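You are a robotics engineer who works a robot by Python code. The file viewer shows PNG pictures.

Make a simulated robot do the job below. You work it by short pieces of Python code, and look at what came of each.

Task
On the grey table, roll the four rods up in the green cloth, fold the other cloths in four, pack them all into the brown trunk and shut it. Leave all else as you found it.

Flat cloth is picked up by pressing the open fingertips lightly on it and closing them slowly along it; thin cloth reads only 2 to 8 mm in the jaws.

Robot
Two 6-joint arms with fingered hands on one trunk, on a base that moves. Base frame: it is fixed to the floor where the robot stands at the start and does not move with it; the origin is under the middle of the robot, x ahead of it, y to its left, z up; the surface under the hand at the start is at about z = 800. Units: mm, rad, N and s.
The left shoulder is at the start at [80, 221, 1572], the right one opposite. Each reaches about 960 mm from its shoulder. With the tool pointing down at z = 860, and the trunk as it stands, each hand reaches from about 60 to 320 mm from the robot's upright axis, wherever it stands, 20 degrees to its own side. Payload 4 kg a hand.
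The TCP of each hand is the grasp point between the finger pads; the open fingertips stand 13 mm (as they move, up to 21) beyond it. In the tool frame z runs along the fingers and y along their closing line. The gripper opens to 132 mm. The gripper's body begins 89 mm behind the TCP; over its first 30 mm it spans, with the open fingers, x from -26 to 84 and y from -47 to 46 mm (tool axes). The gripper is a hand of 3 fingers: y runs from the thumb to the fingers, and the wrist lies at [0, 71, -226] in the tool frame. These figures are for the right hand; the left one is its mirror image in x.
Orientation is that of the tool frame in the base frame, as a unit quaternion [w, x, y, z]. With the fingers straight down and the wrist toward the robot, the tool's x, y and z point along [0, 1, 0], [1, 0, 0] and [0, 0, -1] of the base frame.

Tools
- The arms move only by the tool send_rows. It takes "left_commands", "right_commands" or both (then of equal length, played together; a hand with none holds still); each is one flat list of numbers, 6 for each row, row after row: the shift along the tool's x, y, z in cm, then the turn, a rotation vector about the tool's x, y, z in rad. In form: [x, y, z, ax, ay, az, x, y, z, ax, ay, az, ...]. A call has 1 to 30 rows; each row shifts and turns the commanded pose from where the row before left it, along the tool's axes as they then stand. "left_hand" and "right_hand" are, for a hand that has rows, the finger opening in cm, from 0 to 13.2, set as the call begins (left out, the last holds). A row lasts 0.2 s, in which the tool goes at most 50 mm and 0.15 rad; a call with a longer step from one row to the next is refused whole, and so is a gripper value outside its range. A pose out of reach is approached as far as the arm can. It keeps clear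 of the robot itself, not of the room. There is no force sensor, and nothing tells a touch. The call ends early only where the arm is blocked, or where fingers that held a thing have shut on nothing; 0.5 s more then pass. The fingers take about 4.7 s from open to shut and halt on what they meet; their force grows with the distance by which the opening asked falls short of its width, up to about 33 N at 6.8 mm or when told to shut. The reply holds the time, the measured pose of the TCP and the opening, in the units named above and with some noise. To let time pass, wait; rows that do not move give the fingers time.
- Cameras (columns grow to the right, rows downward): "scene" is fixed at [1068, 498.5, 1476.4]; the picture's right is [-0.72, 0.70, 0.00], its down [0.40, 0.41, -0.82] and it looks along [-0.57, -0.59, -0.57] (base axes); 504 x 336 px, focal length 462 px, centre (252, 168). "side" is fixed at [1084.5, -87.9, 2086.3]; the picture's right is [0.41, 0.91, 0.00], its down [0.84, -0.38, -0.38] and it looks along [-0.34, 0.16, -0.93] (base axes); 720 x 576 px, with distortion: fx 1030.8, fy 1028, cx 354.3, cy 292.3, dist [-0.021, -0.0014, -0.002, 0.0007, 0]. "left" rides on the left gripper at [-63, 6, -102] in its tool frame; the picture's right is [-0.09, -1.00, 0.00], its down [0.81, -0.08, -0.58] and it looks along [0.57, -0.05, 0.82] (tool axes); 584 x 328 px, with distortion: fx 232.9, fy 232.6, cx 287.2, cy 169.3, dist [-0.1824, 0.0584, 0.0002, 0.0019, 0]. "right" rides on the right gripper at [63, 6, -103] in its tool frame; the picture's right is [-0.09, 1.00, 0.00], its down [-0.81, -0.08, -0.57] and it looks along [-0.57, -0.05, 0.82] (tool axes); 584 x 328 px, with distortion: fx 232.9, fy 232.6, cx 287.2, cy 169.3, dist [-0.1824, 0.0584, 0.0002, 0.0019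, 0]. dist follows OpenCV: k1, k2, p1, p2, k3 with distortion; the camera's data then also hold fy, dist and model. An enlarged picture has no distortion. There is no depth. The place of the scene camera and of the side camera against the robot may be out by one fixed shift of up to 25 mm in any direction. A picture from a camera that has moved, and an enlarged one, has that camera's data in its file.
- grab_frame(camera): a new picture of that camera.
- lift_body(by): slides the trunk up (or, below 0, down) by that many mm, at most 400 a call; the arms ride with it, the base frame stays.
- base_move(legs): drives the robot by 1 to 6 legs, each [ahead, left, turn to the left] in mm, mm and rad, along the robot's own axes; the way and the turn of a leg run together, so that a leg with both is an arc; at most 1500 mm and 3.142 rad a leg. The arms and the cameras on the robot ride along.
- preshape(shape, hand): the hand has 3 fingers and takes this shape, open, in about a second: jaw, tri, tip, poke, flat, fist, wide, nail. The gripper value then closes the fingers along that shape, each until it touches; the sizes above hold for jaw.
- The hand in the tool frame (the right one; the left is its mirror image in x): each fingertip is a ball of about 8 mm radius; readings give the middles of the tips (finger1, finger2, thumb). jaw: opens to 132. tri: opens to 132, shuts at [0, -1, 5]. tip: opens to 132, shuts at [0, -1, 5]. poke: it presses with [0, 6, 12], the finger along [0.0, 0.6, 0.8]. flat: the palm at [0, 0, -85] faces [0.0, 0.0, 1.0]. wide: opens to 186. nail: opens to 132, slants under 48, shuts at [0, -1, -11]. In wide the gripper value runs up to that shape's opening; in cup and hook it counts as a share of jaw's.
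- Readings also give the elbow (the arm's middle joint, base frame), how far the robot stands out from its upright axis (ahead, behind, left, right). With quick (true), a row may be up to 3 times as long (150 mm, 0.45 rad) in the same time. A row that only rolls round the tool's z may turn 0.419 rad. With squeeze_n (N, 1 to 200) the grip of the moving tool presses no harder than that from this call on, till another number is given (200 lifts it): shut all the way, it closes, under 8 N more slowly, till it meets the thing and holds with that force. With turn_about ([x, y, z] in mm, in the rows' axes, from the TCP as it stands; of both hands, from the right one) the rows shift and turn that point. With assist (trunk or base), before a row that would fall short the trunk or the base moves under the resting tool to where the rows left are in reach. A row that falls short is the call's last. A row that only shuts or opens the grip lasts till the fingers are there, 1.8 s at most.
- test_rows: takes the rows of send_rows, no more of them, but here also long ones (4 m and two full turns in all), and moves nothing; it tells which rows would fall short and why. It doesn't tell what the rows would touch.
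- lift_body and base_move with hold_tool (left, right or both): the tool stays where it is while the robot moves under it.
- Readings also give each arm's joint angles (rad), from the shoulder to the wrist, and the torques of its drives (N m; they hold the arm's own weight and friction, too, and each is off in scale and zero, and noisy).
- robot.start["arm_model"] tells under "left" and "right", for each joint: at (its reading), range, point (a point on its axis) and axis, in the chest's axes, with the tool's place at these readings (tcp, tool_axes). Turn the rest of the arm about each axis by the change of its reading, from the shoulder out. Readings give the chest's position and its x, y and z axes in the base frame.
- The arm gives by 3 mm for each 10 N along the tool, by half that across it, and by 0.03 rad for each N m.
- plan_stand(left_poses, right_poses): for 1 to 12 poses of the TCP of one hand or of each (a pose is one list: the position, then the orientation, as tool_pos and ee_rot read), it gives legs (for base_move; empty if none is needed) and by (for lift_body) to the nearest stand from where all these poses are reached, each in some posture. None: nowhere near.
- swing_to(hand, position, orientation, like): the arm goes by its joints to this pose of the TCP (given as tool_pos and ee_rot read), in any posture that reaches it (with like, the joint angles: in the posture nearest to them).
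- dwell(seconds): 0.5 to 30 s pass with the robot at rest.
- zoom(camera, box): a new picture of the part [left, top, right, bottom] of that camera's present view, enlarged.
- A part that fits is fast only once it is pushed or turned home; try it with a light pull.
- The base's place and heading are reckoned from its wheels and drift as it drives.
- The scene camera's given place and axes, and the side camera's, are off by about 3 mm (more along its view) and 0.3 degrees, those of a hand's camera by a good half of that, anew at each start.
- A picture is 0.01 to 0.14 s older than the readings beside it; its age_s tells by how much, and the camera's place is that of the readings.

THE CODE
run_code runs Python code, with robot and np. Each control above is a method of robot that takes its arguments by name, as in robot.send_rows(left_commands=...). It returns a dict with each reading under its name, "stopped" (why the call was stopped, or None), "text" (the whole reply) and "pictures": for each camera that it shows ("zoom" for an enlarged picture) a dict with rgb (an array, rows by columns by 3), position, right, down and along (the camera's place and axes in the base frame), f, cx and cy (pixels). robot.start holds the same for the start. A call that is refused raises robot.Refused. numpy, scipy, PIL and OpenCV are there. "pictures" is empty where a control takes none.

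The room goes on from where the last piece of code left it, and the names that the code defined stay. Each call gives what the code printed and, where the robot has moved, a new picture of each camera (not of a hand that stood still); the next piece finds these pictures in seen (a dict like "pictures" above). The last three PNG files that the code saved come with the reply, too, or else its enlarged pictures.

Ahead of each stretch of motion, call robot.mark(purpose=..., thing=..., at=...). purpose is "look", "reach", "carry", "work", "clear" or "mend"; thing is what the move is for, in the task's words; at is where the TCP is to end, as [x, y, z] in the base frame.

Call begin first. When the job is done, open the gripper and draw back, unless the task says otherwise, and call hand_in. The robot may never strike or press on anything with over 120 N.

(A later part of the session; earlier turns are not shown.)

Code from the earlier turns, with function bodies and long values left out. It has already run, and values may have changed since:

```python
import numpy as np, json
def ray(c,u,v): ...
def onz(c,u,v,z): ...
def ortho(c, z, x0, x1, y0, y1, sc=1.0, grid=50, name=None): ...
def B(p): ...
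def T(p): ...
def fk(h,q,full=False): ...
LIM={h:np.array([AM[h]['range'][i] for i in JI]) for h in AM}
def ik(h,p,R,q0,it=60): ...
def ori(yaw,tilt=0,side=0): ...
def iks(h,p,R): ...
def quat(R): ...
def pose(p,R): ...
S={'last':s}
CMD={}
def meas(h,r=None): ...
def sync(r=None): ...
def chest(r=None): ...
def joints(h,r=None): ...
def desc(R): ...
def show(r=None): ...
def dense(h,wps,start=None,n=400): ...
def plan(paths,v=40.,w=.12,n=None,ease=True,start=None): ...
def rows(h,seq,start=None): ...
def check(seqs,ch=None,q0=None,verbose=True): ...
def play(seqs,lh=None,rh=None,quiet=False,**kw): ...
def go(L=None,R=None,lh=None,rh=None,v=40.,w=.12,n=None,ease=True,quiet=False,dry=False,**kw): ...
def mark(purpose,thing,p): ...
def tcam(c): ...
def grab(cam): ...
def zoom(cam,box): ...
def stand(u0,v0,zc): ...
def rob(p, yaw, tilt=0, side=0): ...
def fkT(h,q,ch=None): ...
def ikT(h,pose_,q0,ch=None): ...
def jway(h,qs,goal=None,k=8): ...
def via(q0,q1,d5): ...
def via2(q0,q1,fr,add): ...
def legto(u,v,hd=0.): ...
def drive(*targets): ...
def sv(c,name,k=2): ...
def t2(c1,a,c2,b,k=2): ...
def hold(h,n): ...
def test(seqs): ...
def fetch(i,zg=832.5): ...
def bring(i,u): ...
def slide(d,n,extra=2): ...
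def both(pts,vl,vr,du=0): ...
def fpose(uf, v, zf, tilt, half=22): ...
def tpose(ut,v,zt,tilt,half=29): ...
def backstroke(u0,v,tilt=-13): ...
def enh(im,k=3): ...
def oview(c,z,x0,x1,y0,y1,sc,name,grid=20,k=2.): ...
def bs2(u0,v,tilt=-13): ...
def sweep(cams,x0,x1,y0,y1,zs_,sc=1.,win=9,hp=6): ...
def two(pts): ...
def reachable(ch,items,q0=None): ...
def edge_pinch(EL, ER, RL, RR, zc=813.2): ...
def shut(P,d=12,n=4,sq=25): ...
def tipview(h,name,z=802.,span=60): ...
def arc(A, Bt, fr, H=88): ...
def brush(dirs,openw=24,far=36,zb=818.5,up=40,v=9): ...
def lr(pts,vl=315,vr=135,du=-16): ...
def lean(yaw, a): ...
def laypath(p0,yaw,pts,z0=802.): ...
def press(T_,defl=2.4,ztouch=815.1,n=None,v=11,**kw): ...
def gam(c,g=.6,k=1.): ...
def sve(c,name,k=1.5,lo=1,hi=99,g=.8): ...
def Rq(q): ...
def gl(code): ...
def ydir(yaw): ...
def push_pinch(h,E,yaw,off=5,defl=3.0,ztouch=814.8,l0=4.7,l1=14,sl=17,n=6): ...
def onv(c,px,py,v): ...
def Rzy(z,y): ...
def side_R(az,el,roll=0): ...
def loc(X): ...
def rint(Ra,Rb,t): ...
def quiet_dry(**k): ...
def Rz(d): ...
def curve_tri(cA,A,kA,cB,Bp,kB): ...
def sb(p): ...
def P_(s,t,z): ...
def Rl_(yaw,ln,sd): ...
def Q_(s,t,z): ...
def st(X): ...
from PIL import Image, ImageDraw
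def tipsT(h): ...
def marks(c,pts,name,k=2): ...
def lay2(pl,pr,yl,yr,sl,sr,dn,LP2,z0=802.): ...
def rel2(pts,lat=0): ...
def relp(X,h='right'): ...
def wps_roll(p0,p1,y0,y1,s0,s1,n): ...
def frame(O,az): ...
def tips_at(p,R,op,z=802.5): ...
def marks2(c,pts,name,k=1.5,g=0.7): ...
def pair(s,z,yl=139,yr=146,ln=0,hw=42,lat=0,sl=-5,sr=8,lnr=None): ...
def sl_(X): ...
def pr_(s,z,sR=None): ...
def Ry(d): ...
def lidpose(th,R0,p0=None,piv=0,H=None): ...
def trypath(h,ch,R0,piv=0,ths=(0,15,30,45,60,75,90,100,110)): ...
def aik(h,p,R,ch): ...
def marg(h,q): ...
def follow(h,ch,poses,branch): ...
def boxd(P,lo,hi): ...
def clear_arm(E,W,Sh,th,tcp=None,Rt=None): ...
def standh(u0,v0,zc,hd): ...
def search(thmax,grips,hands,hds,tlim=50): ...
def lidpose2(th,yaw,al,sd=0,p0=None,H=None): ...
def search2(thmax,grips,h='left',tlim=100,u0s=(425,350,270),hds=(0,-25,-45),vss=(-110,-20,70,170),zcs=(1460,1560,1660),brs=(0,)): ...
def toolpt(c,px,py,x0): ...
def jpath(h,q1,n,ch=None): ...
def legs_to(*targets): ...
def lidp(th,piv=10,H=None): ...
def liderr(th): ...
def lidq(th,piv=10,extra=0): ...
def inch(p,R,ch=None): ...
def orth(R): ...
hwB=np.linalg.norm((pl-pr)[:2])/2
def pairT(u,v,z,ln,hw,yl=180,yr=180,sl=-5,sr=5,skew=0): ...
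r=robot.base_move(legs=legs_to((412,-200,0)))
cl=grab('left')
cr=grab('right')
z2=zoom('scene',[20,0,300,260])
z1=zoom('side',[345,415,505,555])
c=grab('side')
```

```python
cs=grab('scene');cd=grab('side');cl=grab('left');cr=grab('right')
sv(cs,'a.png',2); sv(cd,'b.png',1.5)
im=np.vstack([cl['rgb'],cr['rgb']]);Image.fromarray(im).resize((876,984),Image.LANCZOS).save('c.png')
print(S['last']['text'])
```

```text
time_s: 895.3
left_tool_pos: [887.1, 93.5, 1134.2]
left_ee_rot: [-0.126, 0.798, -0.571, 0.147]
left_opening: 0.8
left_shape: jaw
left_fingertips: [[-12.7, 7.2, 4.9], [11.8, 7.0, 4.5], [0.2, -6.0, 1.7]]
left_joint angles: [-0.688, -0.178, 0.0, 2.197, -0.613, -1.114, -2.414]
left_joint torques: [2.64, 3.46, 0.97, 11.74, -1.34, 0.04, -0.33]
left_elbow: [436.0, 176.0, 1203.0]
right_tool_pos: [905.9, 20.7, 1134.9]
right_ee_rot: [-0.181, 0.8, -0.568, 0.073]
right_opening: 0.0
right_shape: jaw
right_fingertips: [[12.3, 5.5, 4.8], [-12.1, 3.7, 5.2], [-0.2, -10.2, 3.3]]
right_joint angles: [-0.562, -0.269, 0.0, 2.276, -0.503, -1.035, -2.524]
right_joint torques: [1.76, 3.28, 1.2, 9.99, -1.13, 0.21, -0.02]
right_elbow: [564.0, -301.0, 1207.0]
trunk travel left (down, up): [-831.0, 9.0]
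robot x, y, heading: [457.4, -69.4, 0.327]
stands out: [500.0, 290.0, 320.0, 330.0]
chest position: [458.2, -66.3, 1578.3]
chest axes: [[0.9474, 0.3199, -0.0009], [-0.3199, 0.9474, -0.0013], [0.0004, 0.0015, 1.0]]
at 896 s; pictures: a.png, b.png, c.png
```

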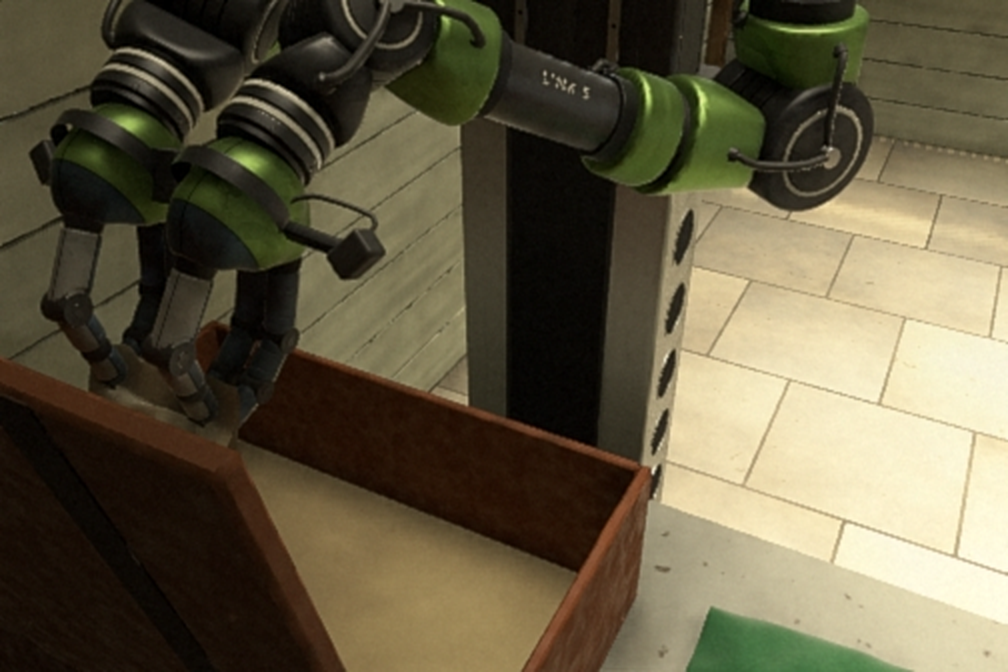

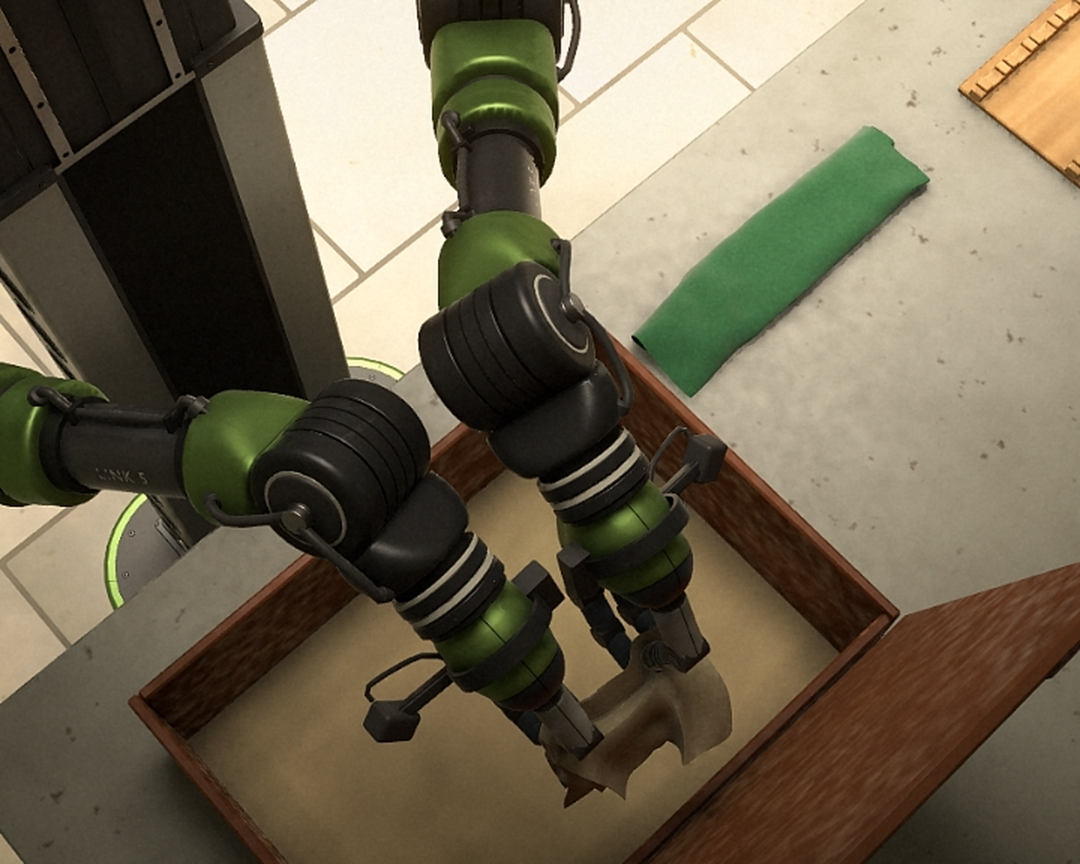

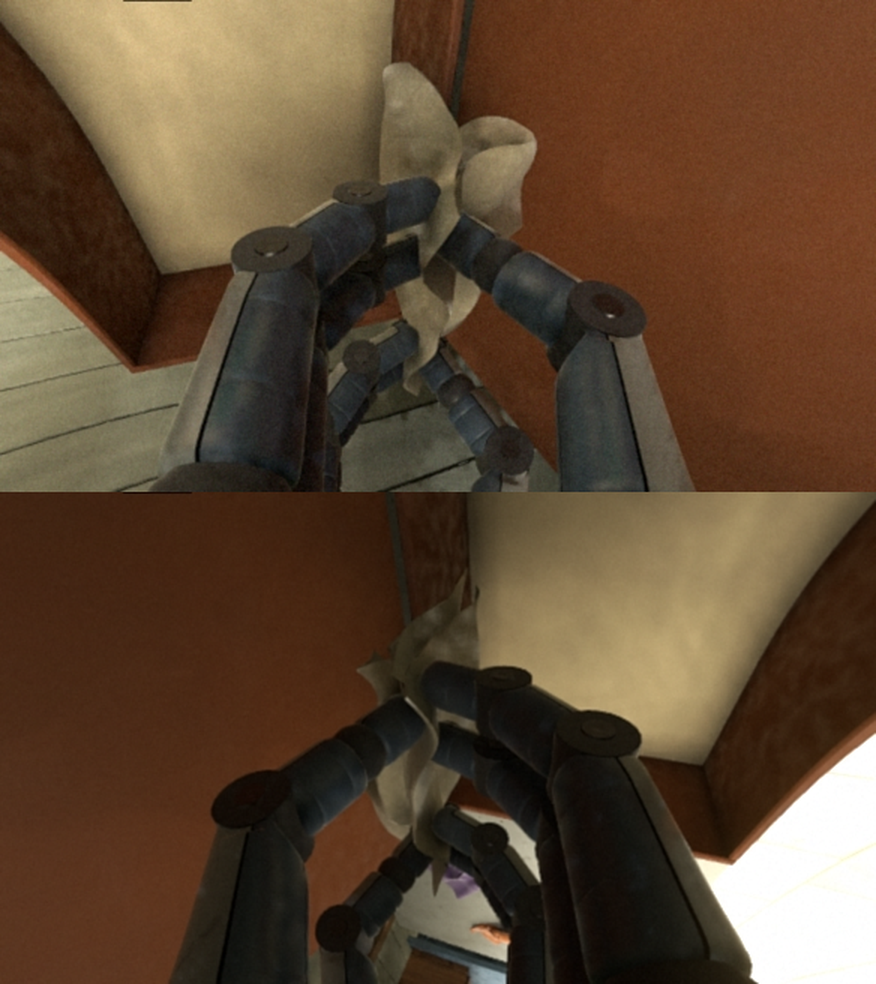

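```python
def wristclr(seqs,rim=(626,962)):
    for h,sq in seqs.items():
        d=[np.hypot((p+R@np.array([0,71,-226.]))[0]-rim[0],(p+R@np.array([0,71,-226.]))[2]-rim[1]) for p,R in sq]
        print(h,'wrist-rim min %.0f'%min(d))
def pw(wps,hw,**k):
    Ls=[];Rs=[]
    for w in wps:
        a,b=pairT(*w,hw,**k);Ls.append(a);Rs.append(b)
    return {'left':Ls,'right':Rs}
print(hwB,CMD['left'][0],CMD['right'][0])
seqs=plan(pw([(862,-285,1060,34),(858,-305,965,45)],hwB,skew=2),v=22,w=.06)
check(seqs);wristclr(seqs);print(test(seqs))
```

```text
38.382134489807086 [ 872.57532458 -185.20519144 1134.2       ] [ 867.9587499  -260.25162532 1134.9       ]
left 11 rows; ik err 0.0 margins [0.83 0.97 0.4  1.22 0.92 0.62] max dq 0.14 end [-1.04 -0.12  1.42 -1.65 -0.98 -1.22]
right 11 rows; ik err 0.0 margins [1.33 0.64 0.3  0.7  1.02 0.48] max dq 0.35 end [-0.4  -0.48  1.69 -2.16 -0.45 -0.81]
left wrist-rim min 114
right wrist-rim min 114
every row is in reach
True
at 896 s; pictures: scene, side
```

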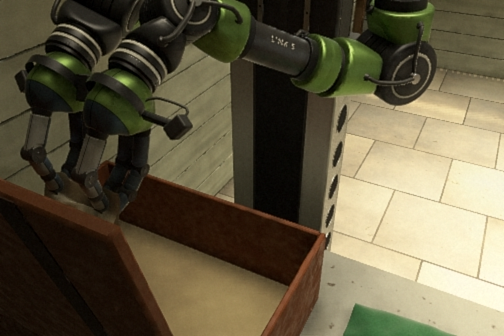

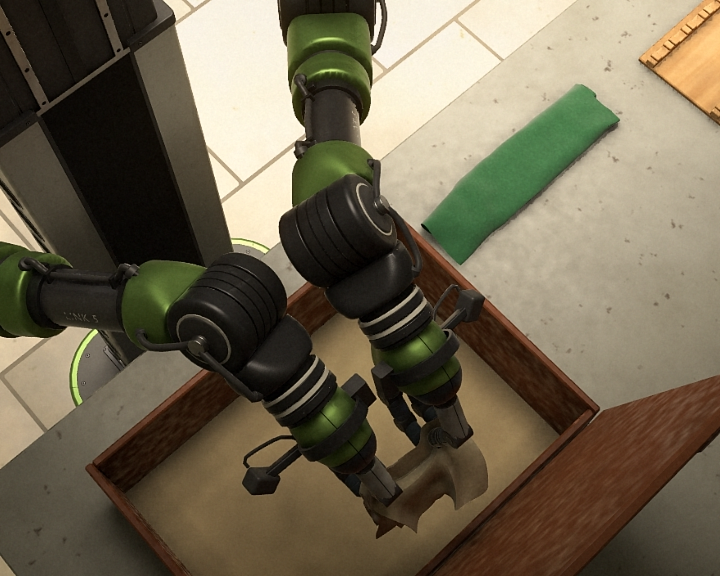

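```python
full=plan(pw([(862,-285,1060,34),(858,-305,965,45),(856,-305,925,45),(835,-305,882,35),(808,-305,852,26),(795,-305,836,19)],hwB,skew=2),v=12,w=.04)
cp,cR=chest()
for h,sq in full.items():
    q=joints(h)
    for i,(p,R) in enumerate(sq):
        q,e=ik(h,cR.T@(p-cp),cR.T@R,q)
        if i%3==0 or i==len(sq)-1: print(h,p.round(0),q.round(2),round(e,1))
wristclr(full);print(test(full))
print(LIM['right'].round(2))
```

```text
left [ 872. -189. 1131.] [-0.69 -0.17  2.18 -0.62 -1.1  -2.4 ] 0.0
left [ 869. -214. 1109.] [-0.79 -0.18  2.08 -0.79 -1.03 -2.22] 0.0
left [ 866. -236. 1081.] [-0.87 -0.19  1.97 -0.98 -0.97 -2.01] 0.0
left [ 863. -250. 1051.] [-0.94 -0.18  1.84 -1.18 -0.94 -1.8 ] 0.0
left [ 862. -260. 1017.] [-0.99 -0.17  1.68 -1.38 -0.93 -1.56] 0.0
left [ 861. -266.  981.] [-1.02 -0.13  1.5  -1.57 -0.96 -1.33] 0.0
left [ 859. -267.  944.] [-1.04 -0.09  1.33 -1.69 -0.99 -1.15] 0.0
left [ 854. -267.  911.] [-1.04 -0.06  1.22 -1.68 -0.98 -1.09] 0.0
left [ 837. -267.  883.] [-1.04 -0.06  1.2  -1.56 -0.93 -1.14] 0.0
left [ 816. -267.  859.] [-1.04 -0.06  1.19 -1.42 -0.89 -1.21] 0.0
left [ 801. -267.  841.] [-1.03 -0.05  1.19 -1.27 -0.85 -1.31] 0.0
left [ 797. -267.  836.] [-1.02 -0.05  1.19 -1.22 -0.83 -1.36] 0.0
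right [ 868. -264. 1132.] [-0.54 -0.27  2.26 -0.49 -1.01 -2.53] 0.0
right [ 864. -290. 1109.] [-0.49 -0.37  2.24 -0.55 -0.82 -2.47] 0.0
right [ 862. -313. 1081.] [-0.44 -0.45  2.17 -0.68 -0.62 -2.34] 0.0
right [ 859. -327. 1051.] [-0.42 -0.5   2.07 -0.95 -0.46 -2.06] 0.0
right [ 858. -337. 1017.] [-0.4  -0.51  1.94 -1.42 -0.36 -1.58] 0.0
right [ 857. -343.  981.] [-0.39 -0.5   1.77 -1.99 -0.39 -1.  ] 0.0
right [ 855. -343.  944.] [-0.4  -0.46  1.61 -2.25 -0.48 -0.71] 0.0
right [ 850. -343.  911.] [-0.4  -0.42  1.52 -2.28 -0.48 -0.67] 0.0
right [ 833. -343.  883.] [-0.39 -0.42  1.5  -2.11 -0.4  -0.81] 0.0
right [ 812. -343.  859.] [-0.4  -0.42  1.49 -1.87 -0.34 -1.03] 0.0
right [ 797. -343.  841.] [-0.38 -0.41  1.49 -1.49 -0.29 -1.4 ] 0.0
right [ 793. -343.  836.] [-0.37 -0.4   1.49 -1.3  -0.28 -1.58] 0.0
left wrist-rim min 65
right wrist-rim min 63
every row is in reach
True
[[-1.87  1.87]
 [-1.15  2.16]
 [ 0.03  2.57]
 [-2.86  2.86]
 [-2.01  2.01]
 [-3.    3.  ]]
at 896 s; pictures: scene, side
```

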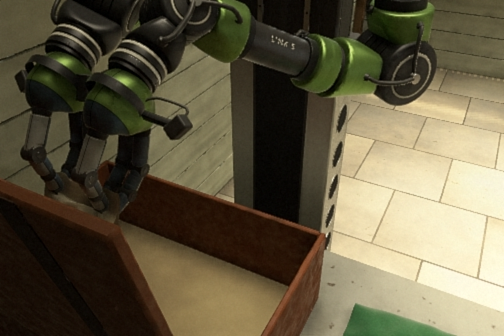

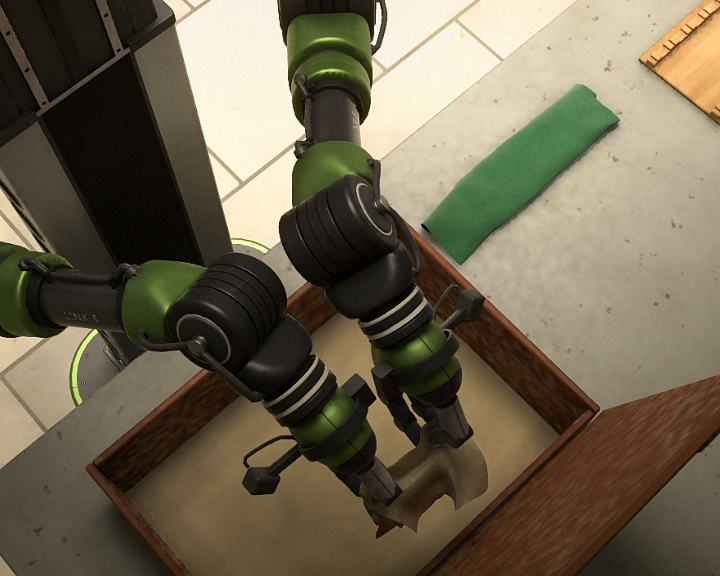

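```python
mark('carry','beige cloth',(795,-305,836))
seqs=plan(pw([(862,-285,1060,34),(858,-305,955,45)],hwB,skew=2),v=17,w=.045)
play(seqs)
cd=zoom('side',(180,330,480,570));sve(cd,'a.png',1.5)
cl=grab('left');cr=grab('right');sve(cl,'b.png',1.8);sve(cr,'c.png',1.8)
```

```text
t 899.9 stopped None
  left [ 860.5 -269.8  954.6] yaw -178 tilt 45 side -5 err [ 0.5 -3.2 -0.4] open 0.5 tips [[-12.7, 7.2, 4.9], [11.8, 7.0, 4.5], [0.2, -6.0, 1.7]] q [-1.04 -0.11  1.38 -1.67 -0.99 -1.19]
  right [ 856.5 -344.1  954.9] yaw 178 tilt 45 side 5 err [ 0.5 -0.7 -0.1] open 0.0 tips [[12.3, 5.5, 4.8], [-12.1, 3.7, 5.2], [-0.2, -10.2, 3.3]] q [-0.41 -0.48  1.66 -2.22 -0.48 -0.76]
at 900 s; pictures: scene, right, left, side, a.png, b.png, c.png
```

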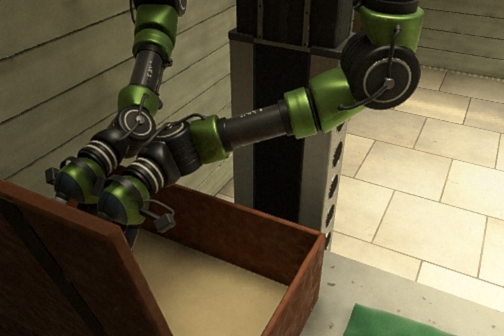

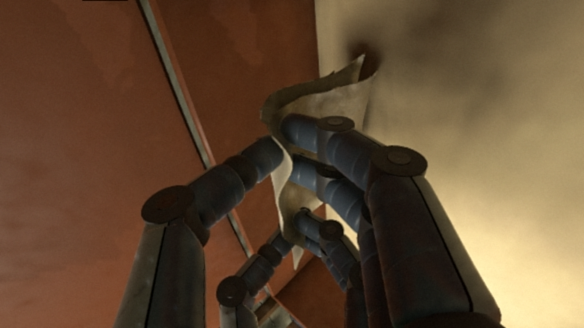

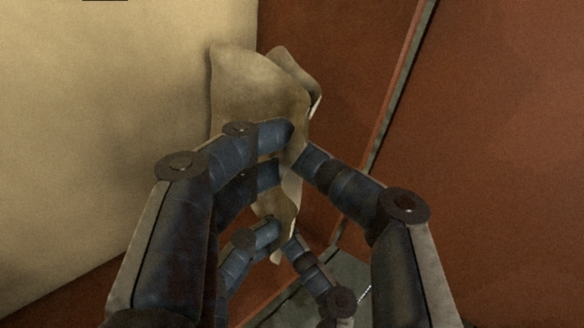

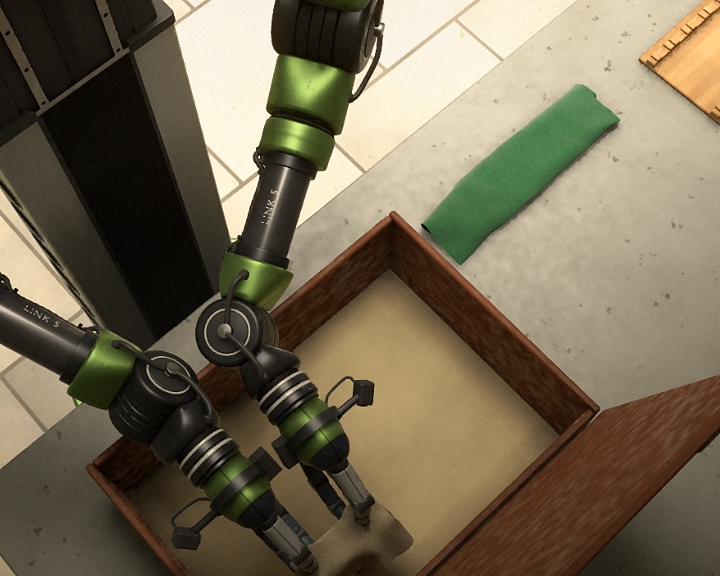

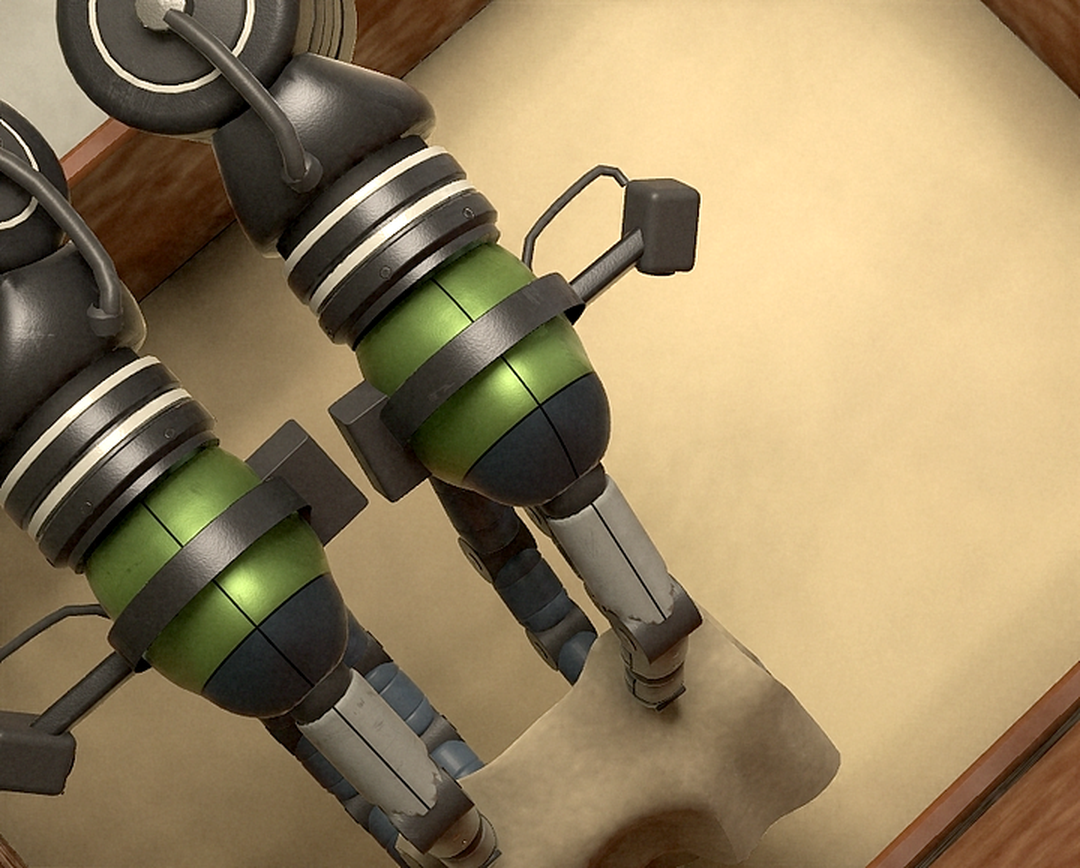

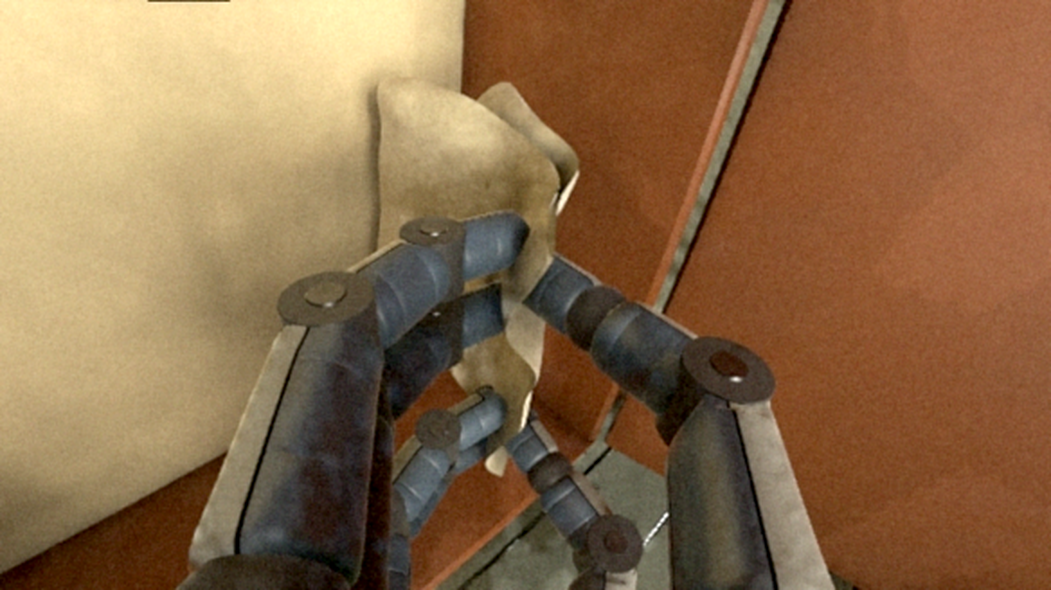

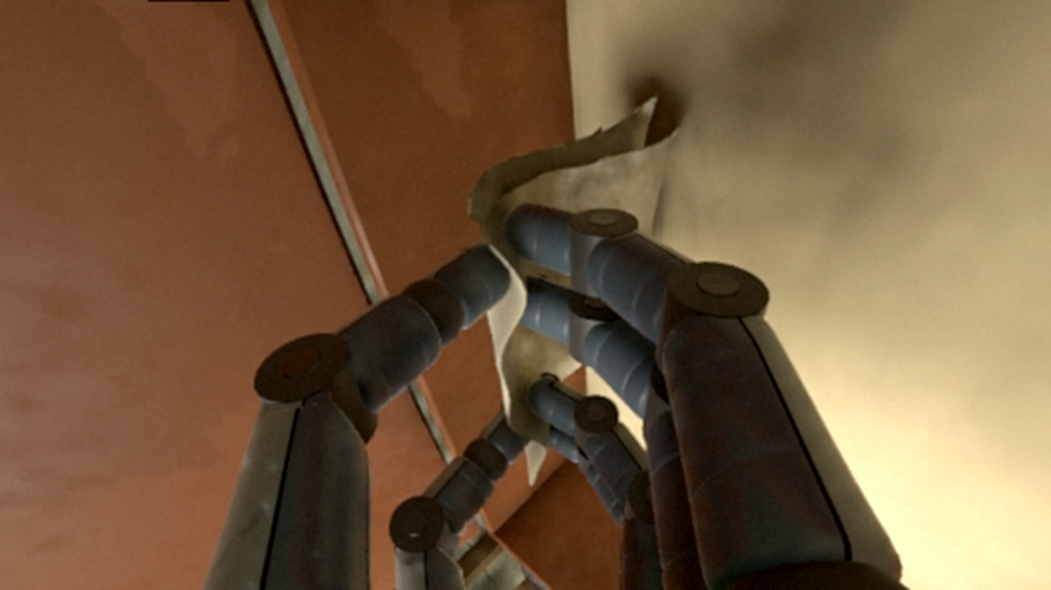

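```python
def onv(c,px,py,v):
    p,r=ray(c,px,py);return (p+r*(v-p[1])/r[1]).round(0)
for z in (813,825,840,860):
    print(z,'R',onz(cr,655/1.8,98/1.8,z).round(0),onz(cr,680/1.8,128/1.8,z).round(0),'L',onz(cl,380/1.8,80/1.8,z).round(0),onz(cl,503/1.8,84/1.8,z).round(0))
print('back wall foot',onz(cr,570/1.8,60/1.8,813).round(0),onz(cl,463/1.8,50/1.8,813).round(0))
print('right wall foot',onz(cl,100/1.8,510/1.8,813).round(0),onz(cl,200/1.8,466/1.8,813).round(0))
print('shadow',onz(cr,655/1.8,100/1.8,813).round(0))
cd=zoom('side',(250,456,450,576));sve(cd,'a.png',1.5)
cr2=zoom('right',(230,10,430,122));sve(cr2,'b.png',1.6)
cl2=zoom('left',(170,20,370,132));sve(cl2,'c.png',1.6)
print(robot.test_rows(left_commands=[0]*6)['text'])
```

```text
813 R [ 893. -360.  813.] [ 878. -346.  813.] L [ 897. -245.  813.] [ 983. -253.  813.]
825 R [ 886. -363.  825.] [ 872. -350.  825.] L [ 890. -242.  825.] [ 972. -250.  825.]
840 R [ 878. -367.  840.] [ 865. -355.  840.] L [ 882. -239.  840.] [ 957. -246.  840.]
860 R [ 867. -373.  860.] [ 856. -362.  860.] L [ 871. -234.  860.] [ 938. -241.  860.]
back wall foot [ 948. -376.  813.] [ 949. -232.  813.]
right wall foot [ 693. -445.  813.] [ 741. -453.  813.]
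shadow [ 893. -359.  813.]
every row is in reach
left fingertips at the last pose, as now bent (base frame): [[897.0, 21.0, 945.0], [903.0, -2.0, 947.0], [907.0, 13.0, 957.0]]
at 900 s; pictures: scene, side, a.png, b.png, c.png
```

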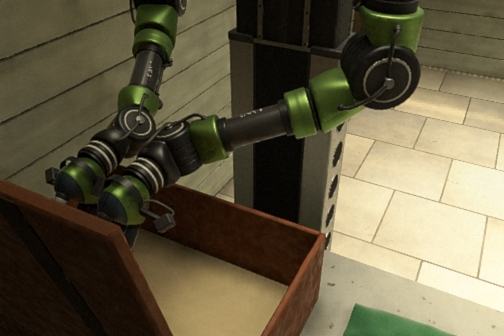

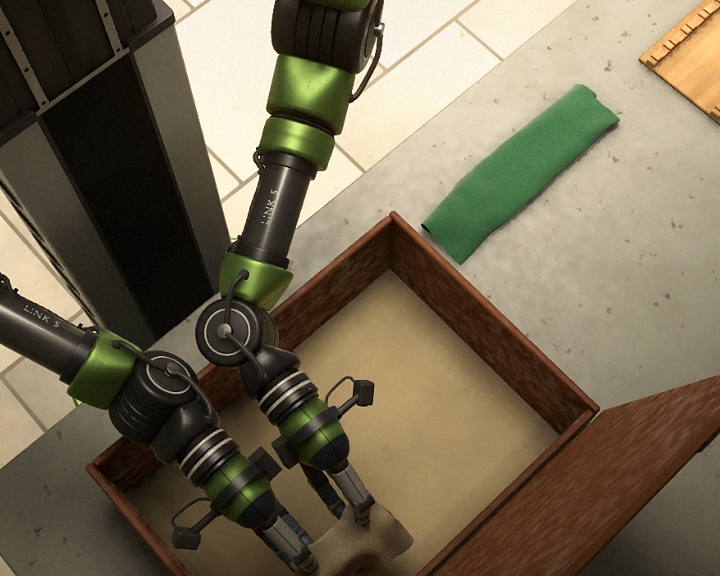

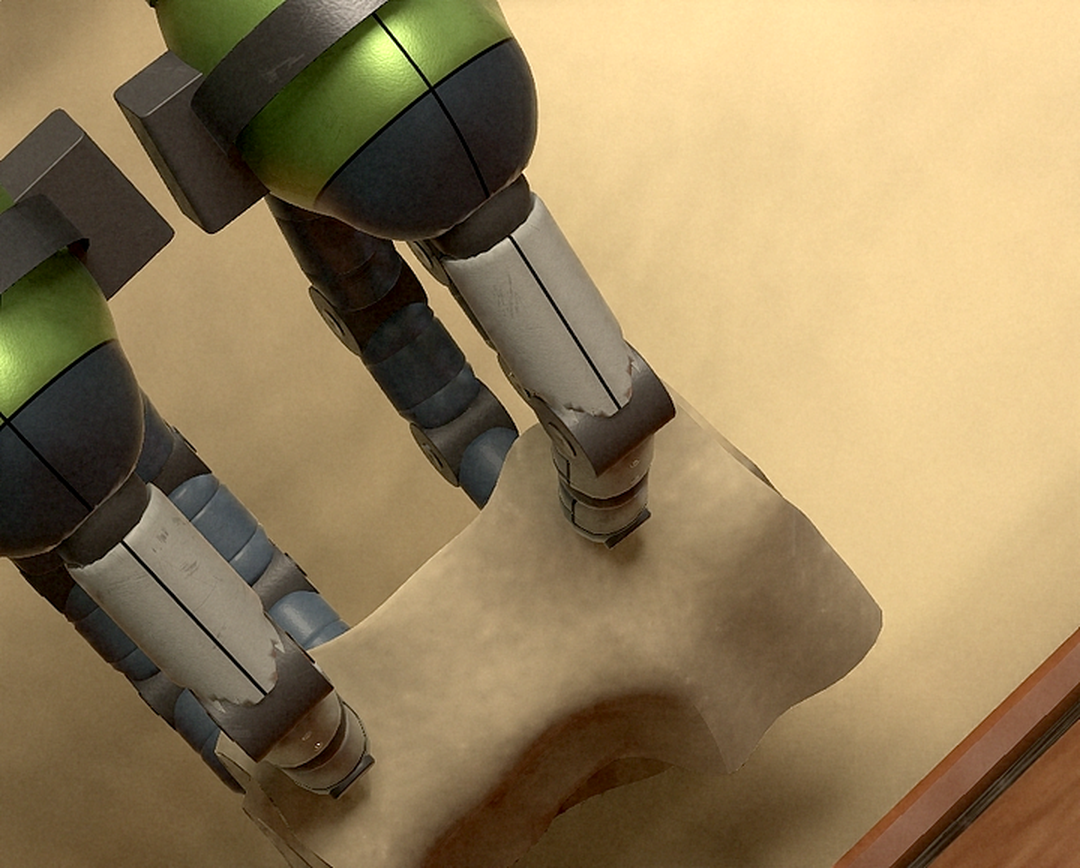

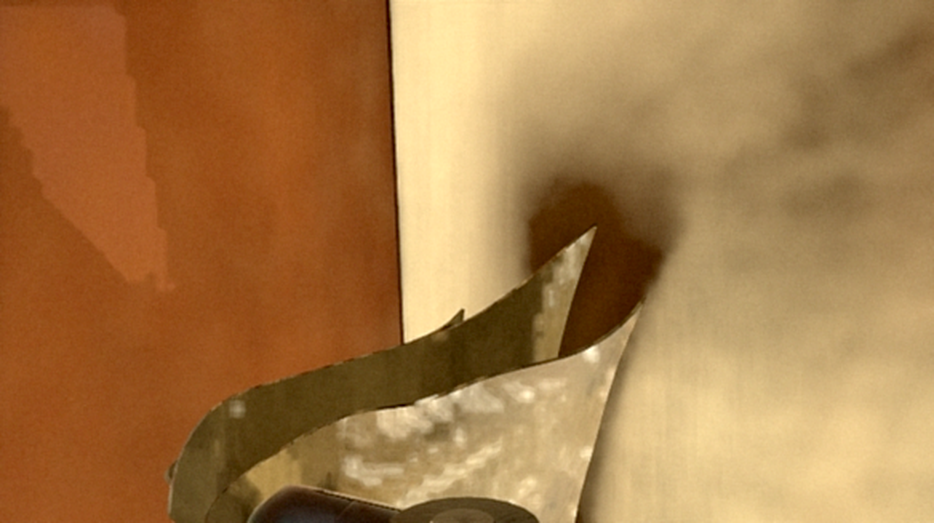

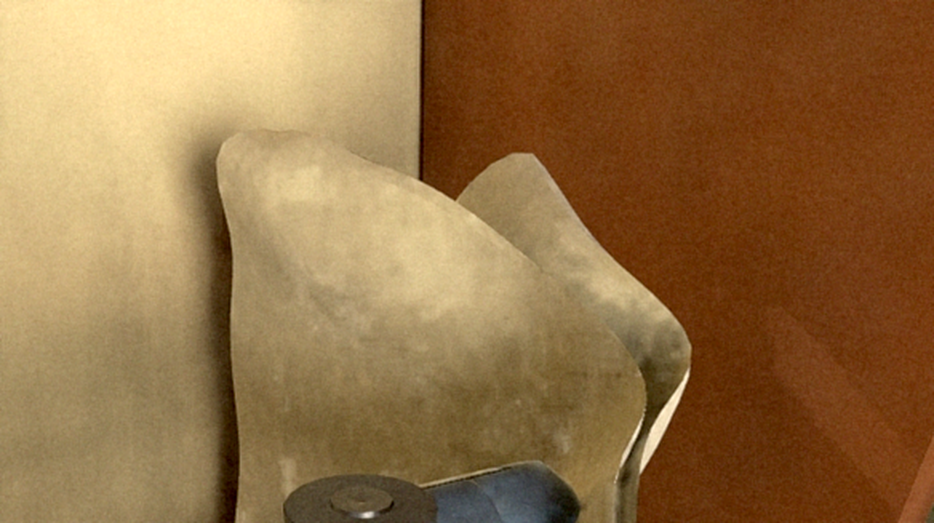

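```python
seqs=plan(pw([(871,-304,934,46),(858,-304,912,44),(838,-304,888,37)],hwB,skew=2),v=9,w=.035)
wristclr(seqs)
if test(seqs): play(seqs)
cd=zoom('side',(230,444,450,576));sve(cd,'a.png',1.5)
cl=grab('left');cr=grab('right');sve(cl,'b.png',1.8);sve(cr,'c.png',1.8)
```

```text
left wrist-rim min 67
right wrist-rim min 65
every row is in reach
t 903.2 stopped None
  left [ 841.1 -268.9  888.1] yaw -178 tilt 37 side -5 err [ 1.1 -3.2  0.1] open 0.2 tips [[-12.7, 7.2, 4.9], [11.8, 7.0, 4.5], [0.2, -6.0, 1.7]] q [-1.05 -0.06  1.2  -1.6  -0.96 -1.11]
  right [ 836.2 -342.9  887.5] yaw 178 tilt 37 side 5 err [ 0.2 -0.5 -0.5] open 0.0 tips [[12.3, 5.5, 4.8], [-12.1, 3.7, 5.2], [-0.2, -10.2, 3.3]] q [-0.42 -0.43  1.5  -2.15 -0.45 -0.78]
at 903 s; pictures: scene, right, left, side, a.png, b.png, c.png
```

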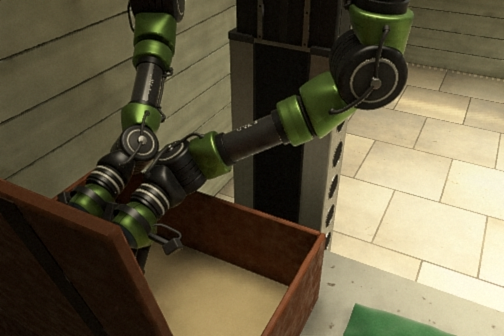

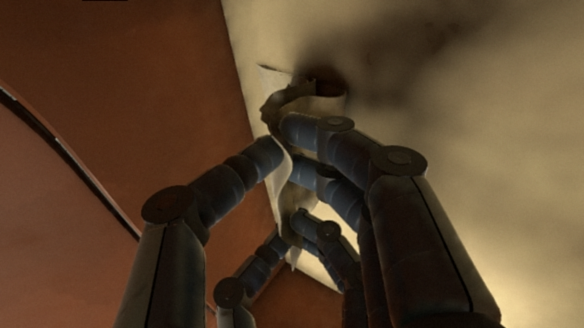

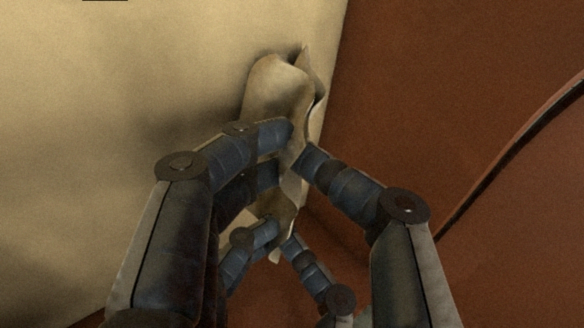

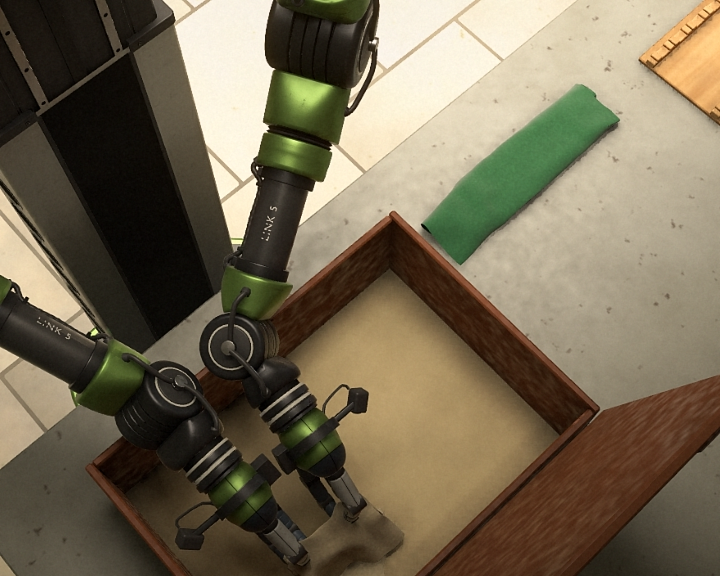

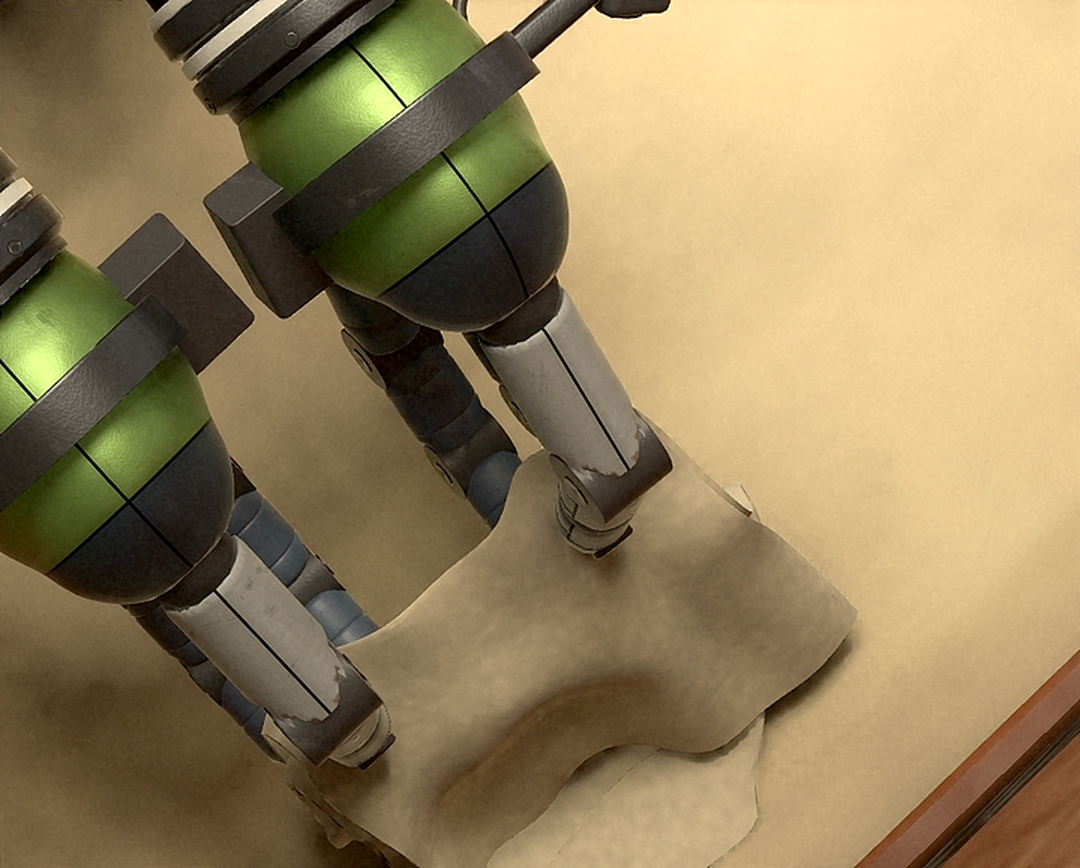

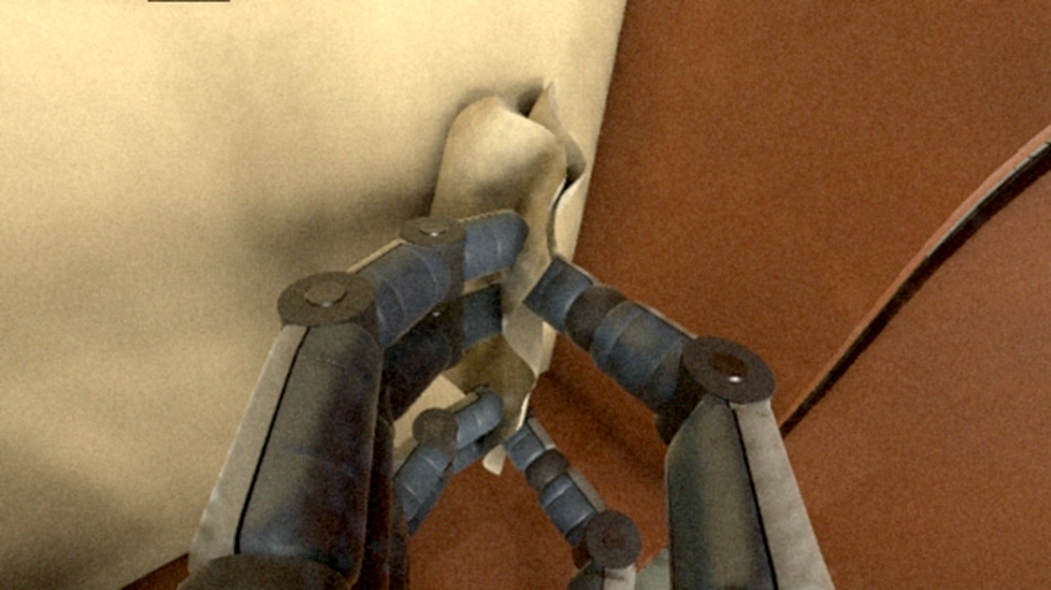

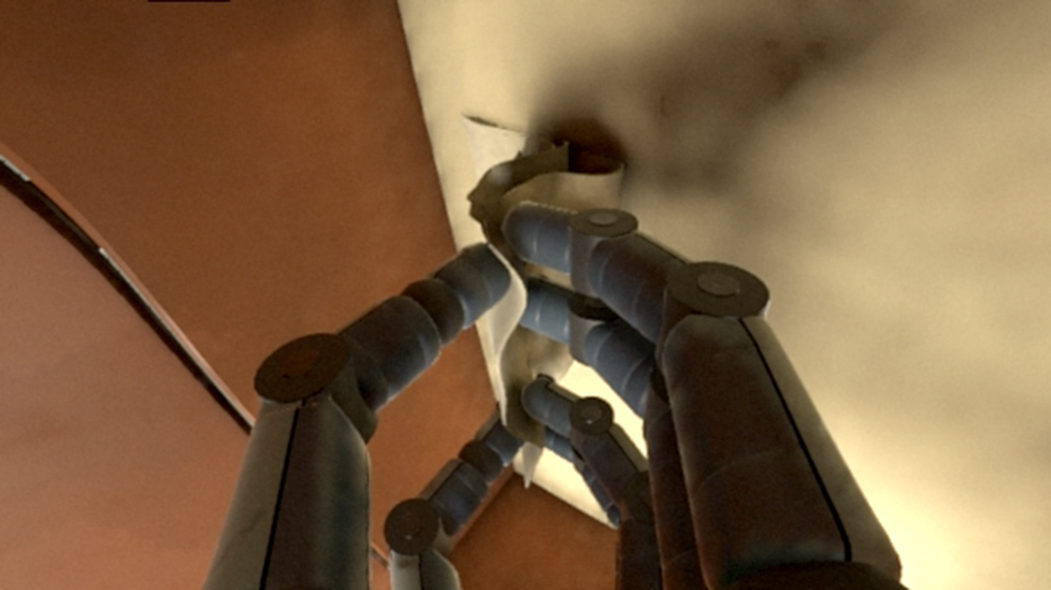

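```python
cr2=zoom('right',(230,40,390,130));sve(cr2,'b.png',1.8)
cl2=zoom('left',(210,30,370,140));sve(cl2,'c.png',1.8)
cd=zoom('side',(290,490,430,576));sve(cd,'a.png',1.5)
print(onz(cr,465/1.8,117/1.8,813).round(0),onz(cr,568/1.8,143/1.8,813).round(0),onz(cr,623/1.8,165/1.8,813).round(0),onz(cl,550/1.8,82/1.8,813).round(0),onz(cl,490/1.8,98/1.8,813).round(0))
```

```text
[ 919. -363.  813.] [ 862. -356.  813.] [ 837. -350.  813.] [ 910. -232.  813.] [ 878. -238.  813.]
at 903 s; pictures: b.png, c.png, a.png
```

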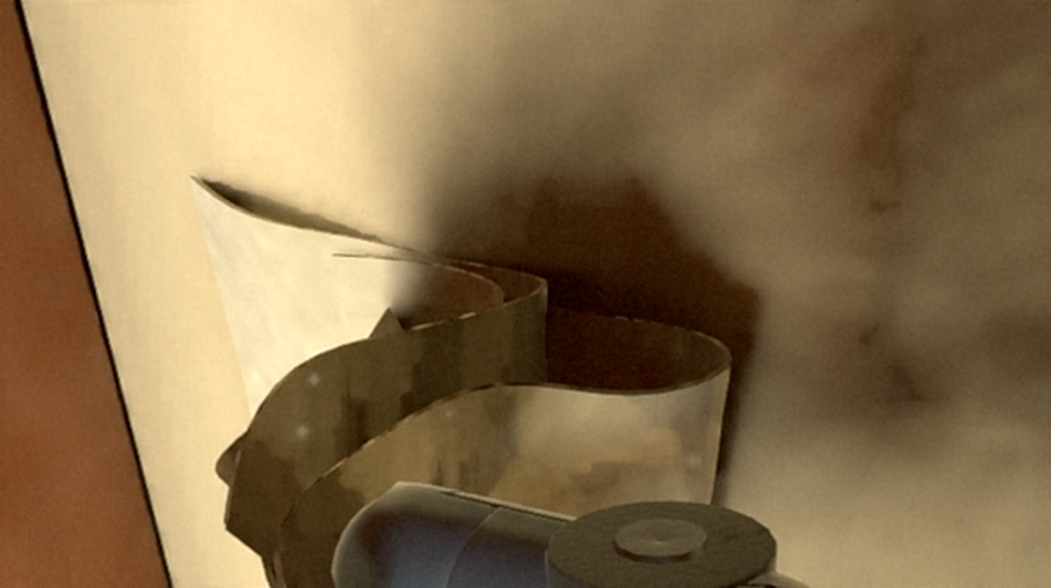

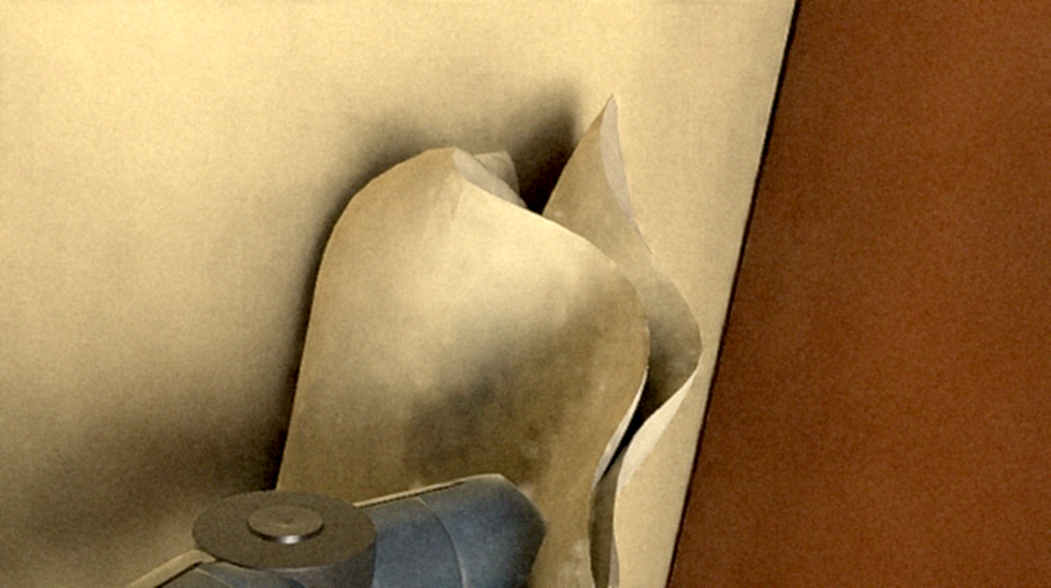

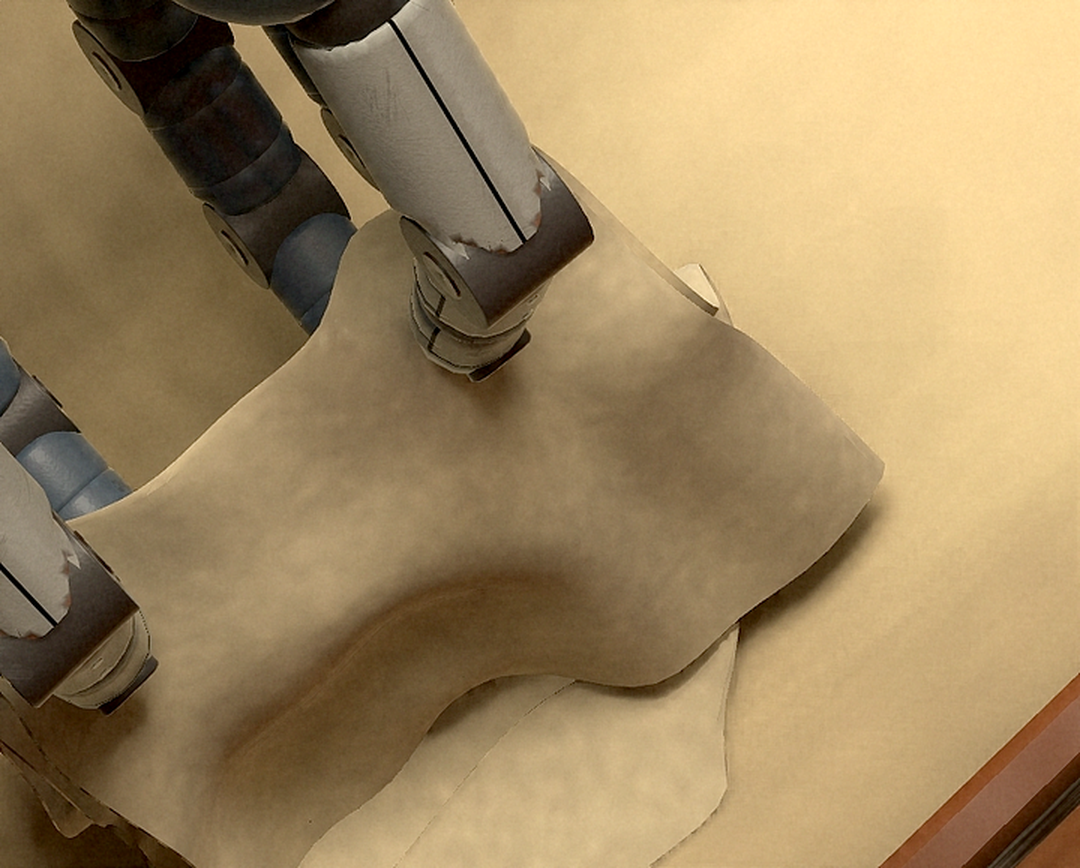

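```python
seqs=plan(pw([(815,-304,872,30),(797,-304,853,23)],hwB,skew=2),v=9,w=.035)
wristclr(seqs)
if test(seqs): play(seqs)
cd=zoom('side',(230,444,450,576));sve(cd,'a.png',1.5)
cr2=zoom('right',(200,30,420,160));sve(cr2,'b.png',1.8)
cl2=zoom('left',(180,30,400,170));sve(cl2,'c.png',1.8)
```

```text
left wrist-rim min 67
right wrist-rim min 66
every row is in reach
t 905.6 stopped None
  left [ 800.3 -269.2  853. ] yaw -179 tilt 23 side -5 err [ 1.3 -3.6  0. ] open 0.2 tips [[-12.7, 7.2, 4.9], [11.8, 7.0, 4.5], [0.2, -6.0, 1.7]] q [-1.05 -0.08  1.25 -1.29 -0.88 -1.31]
  right [ 795.8 -343.   852.8] yaw 179 tilt 23 side 5 err [ 0.8 -0.6 -0.2] open 0.0 tips [[12.3, 5.5, 4.8], [-12.1, 3.7, 5.2], [-0.2, -10.2, 3.3]] q [-0.41 -0.44  1.53 -1.54 -0.32 -1.34]
at 907 s; pictures: scene, right, left, side, a.png, b.png, c.png
```

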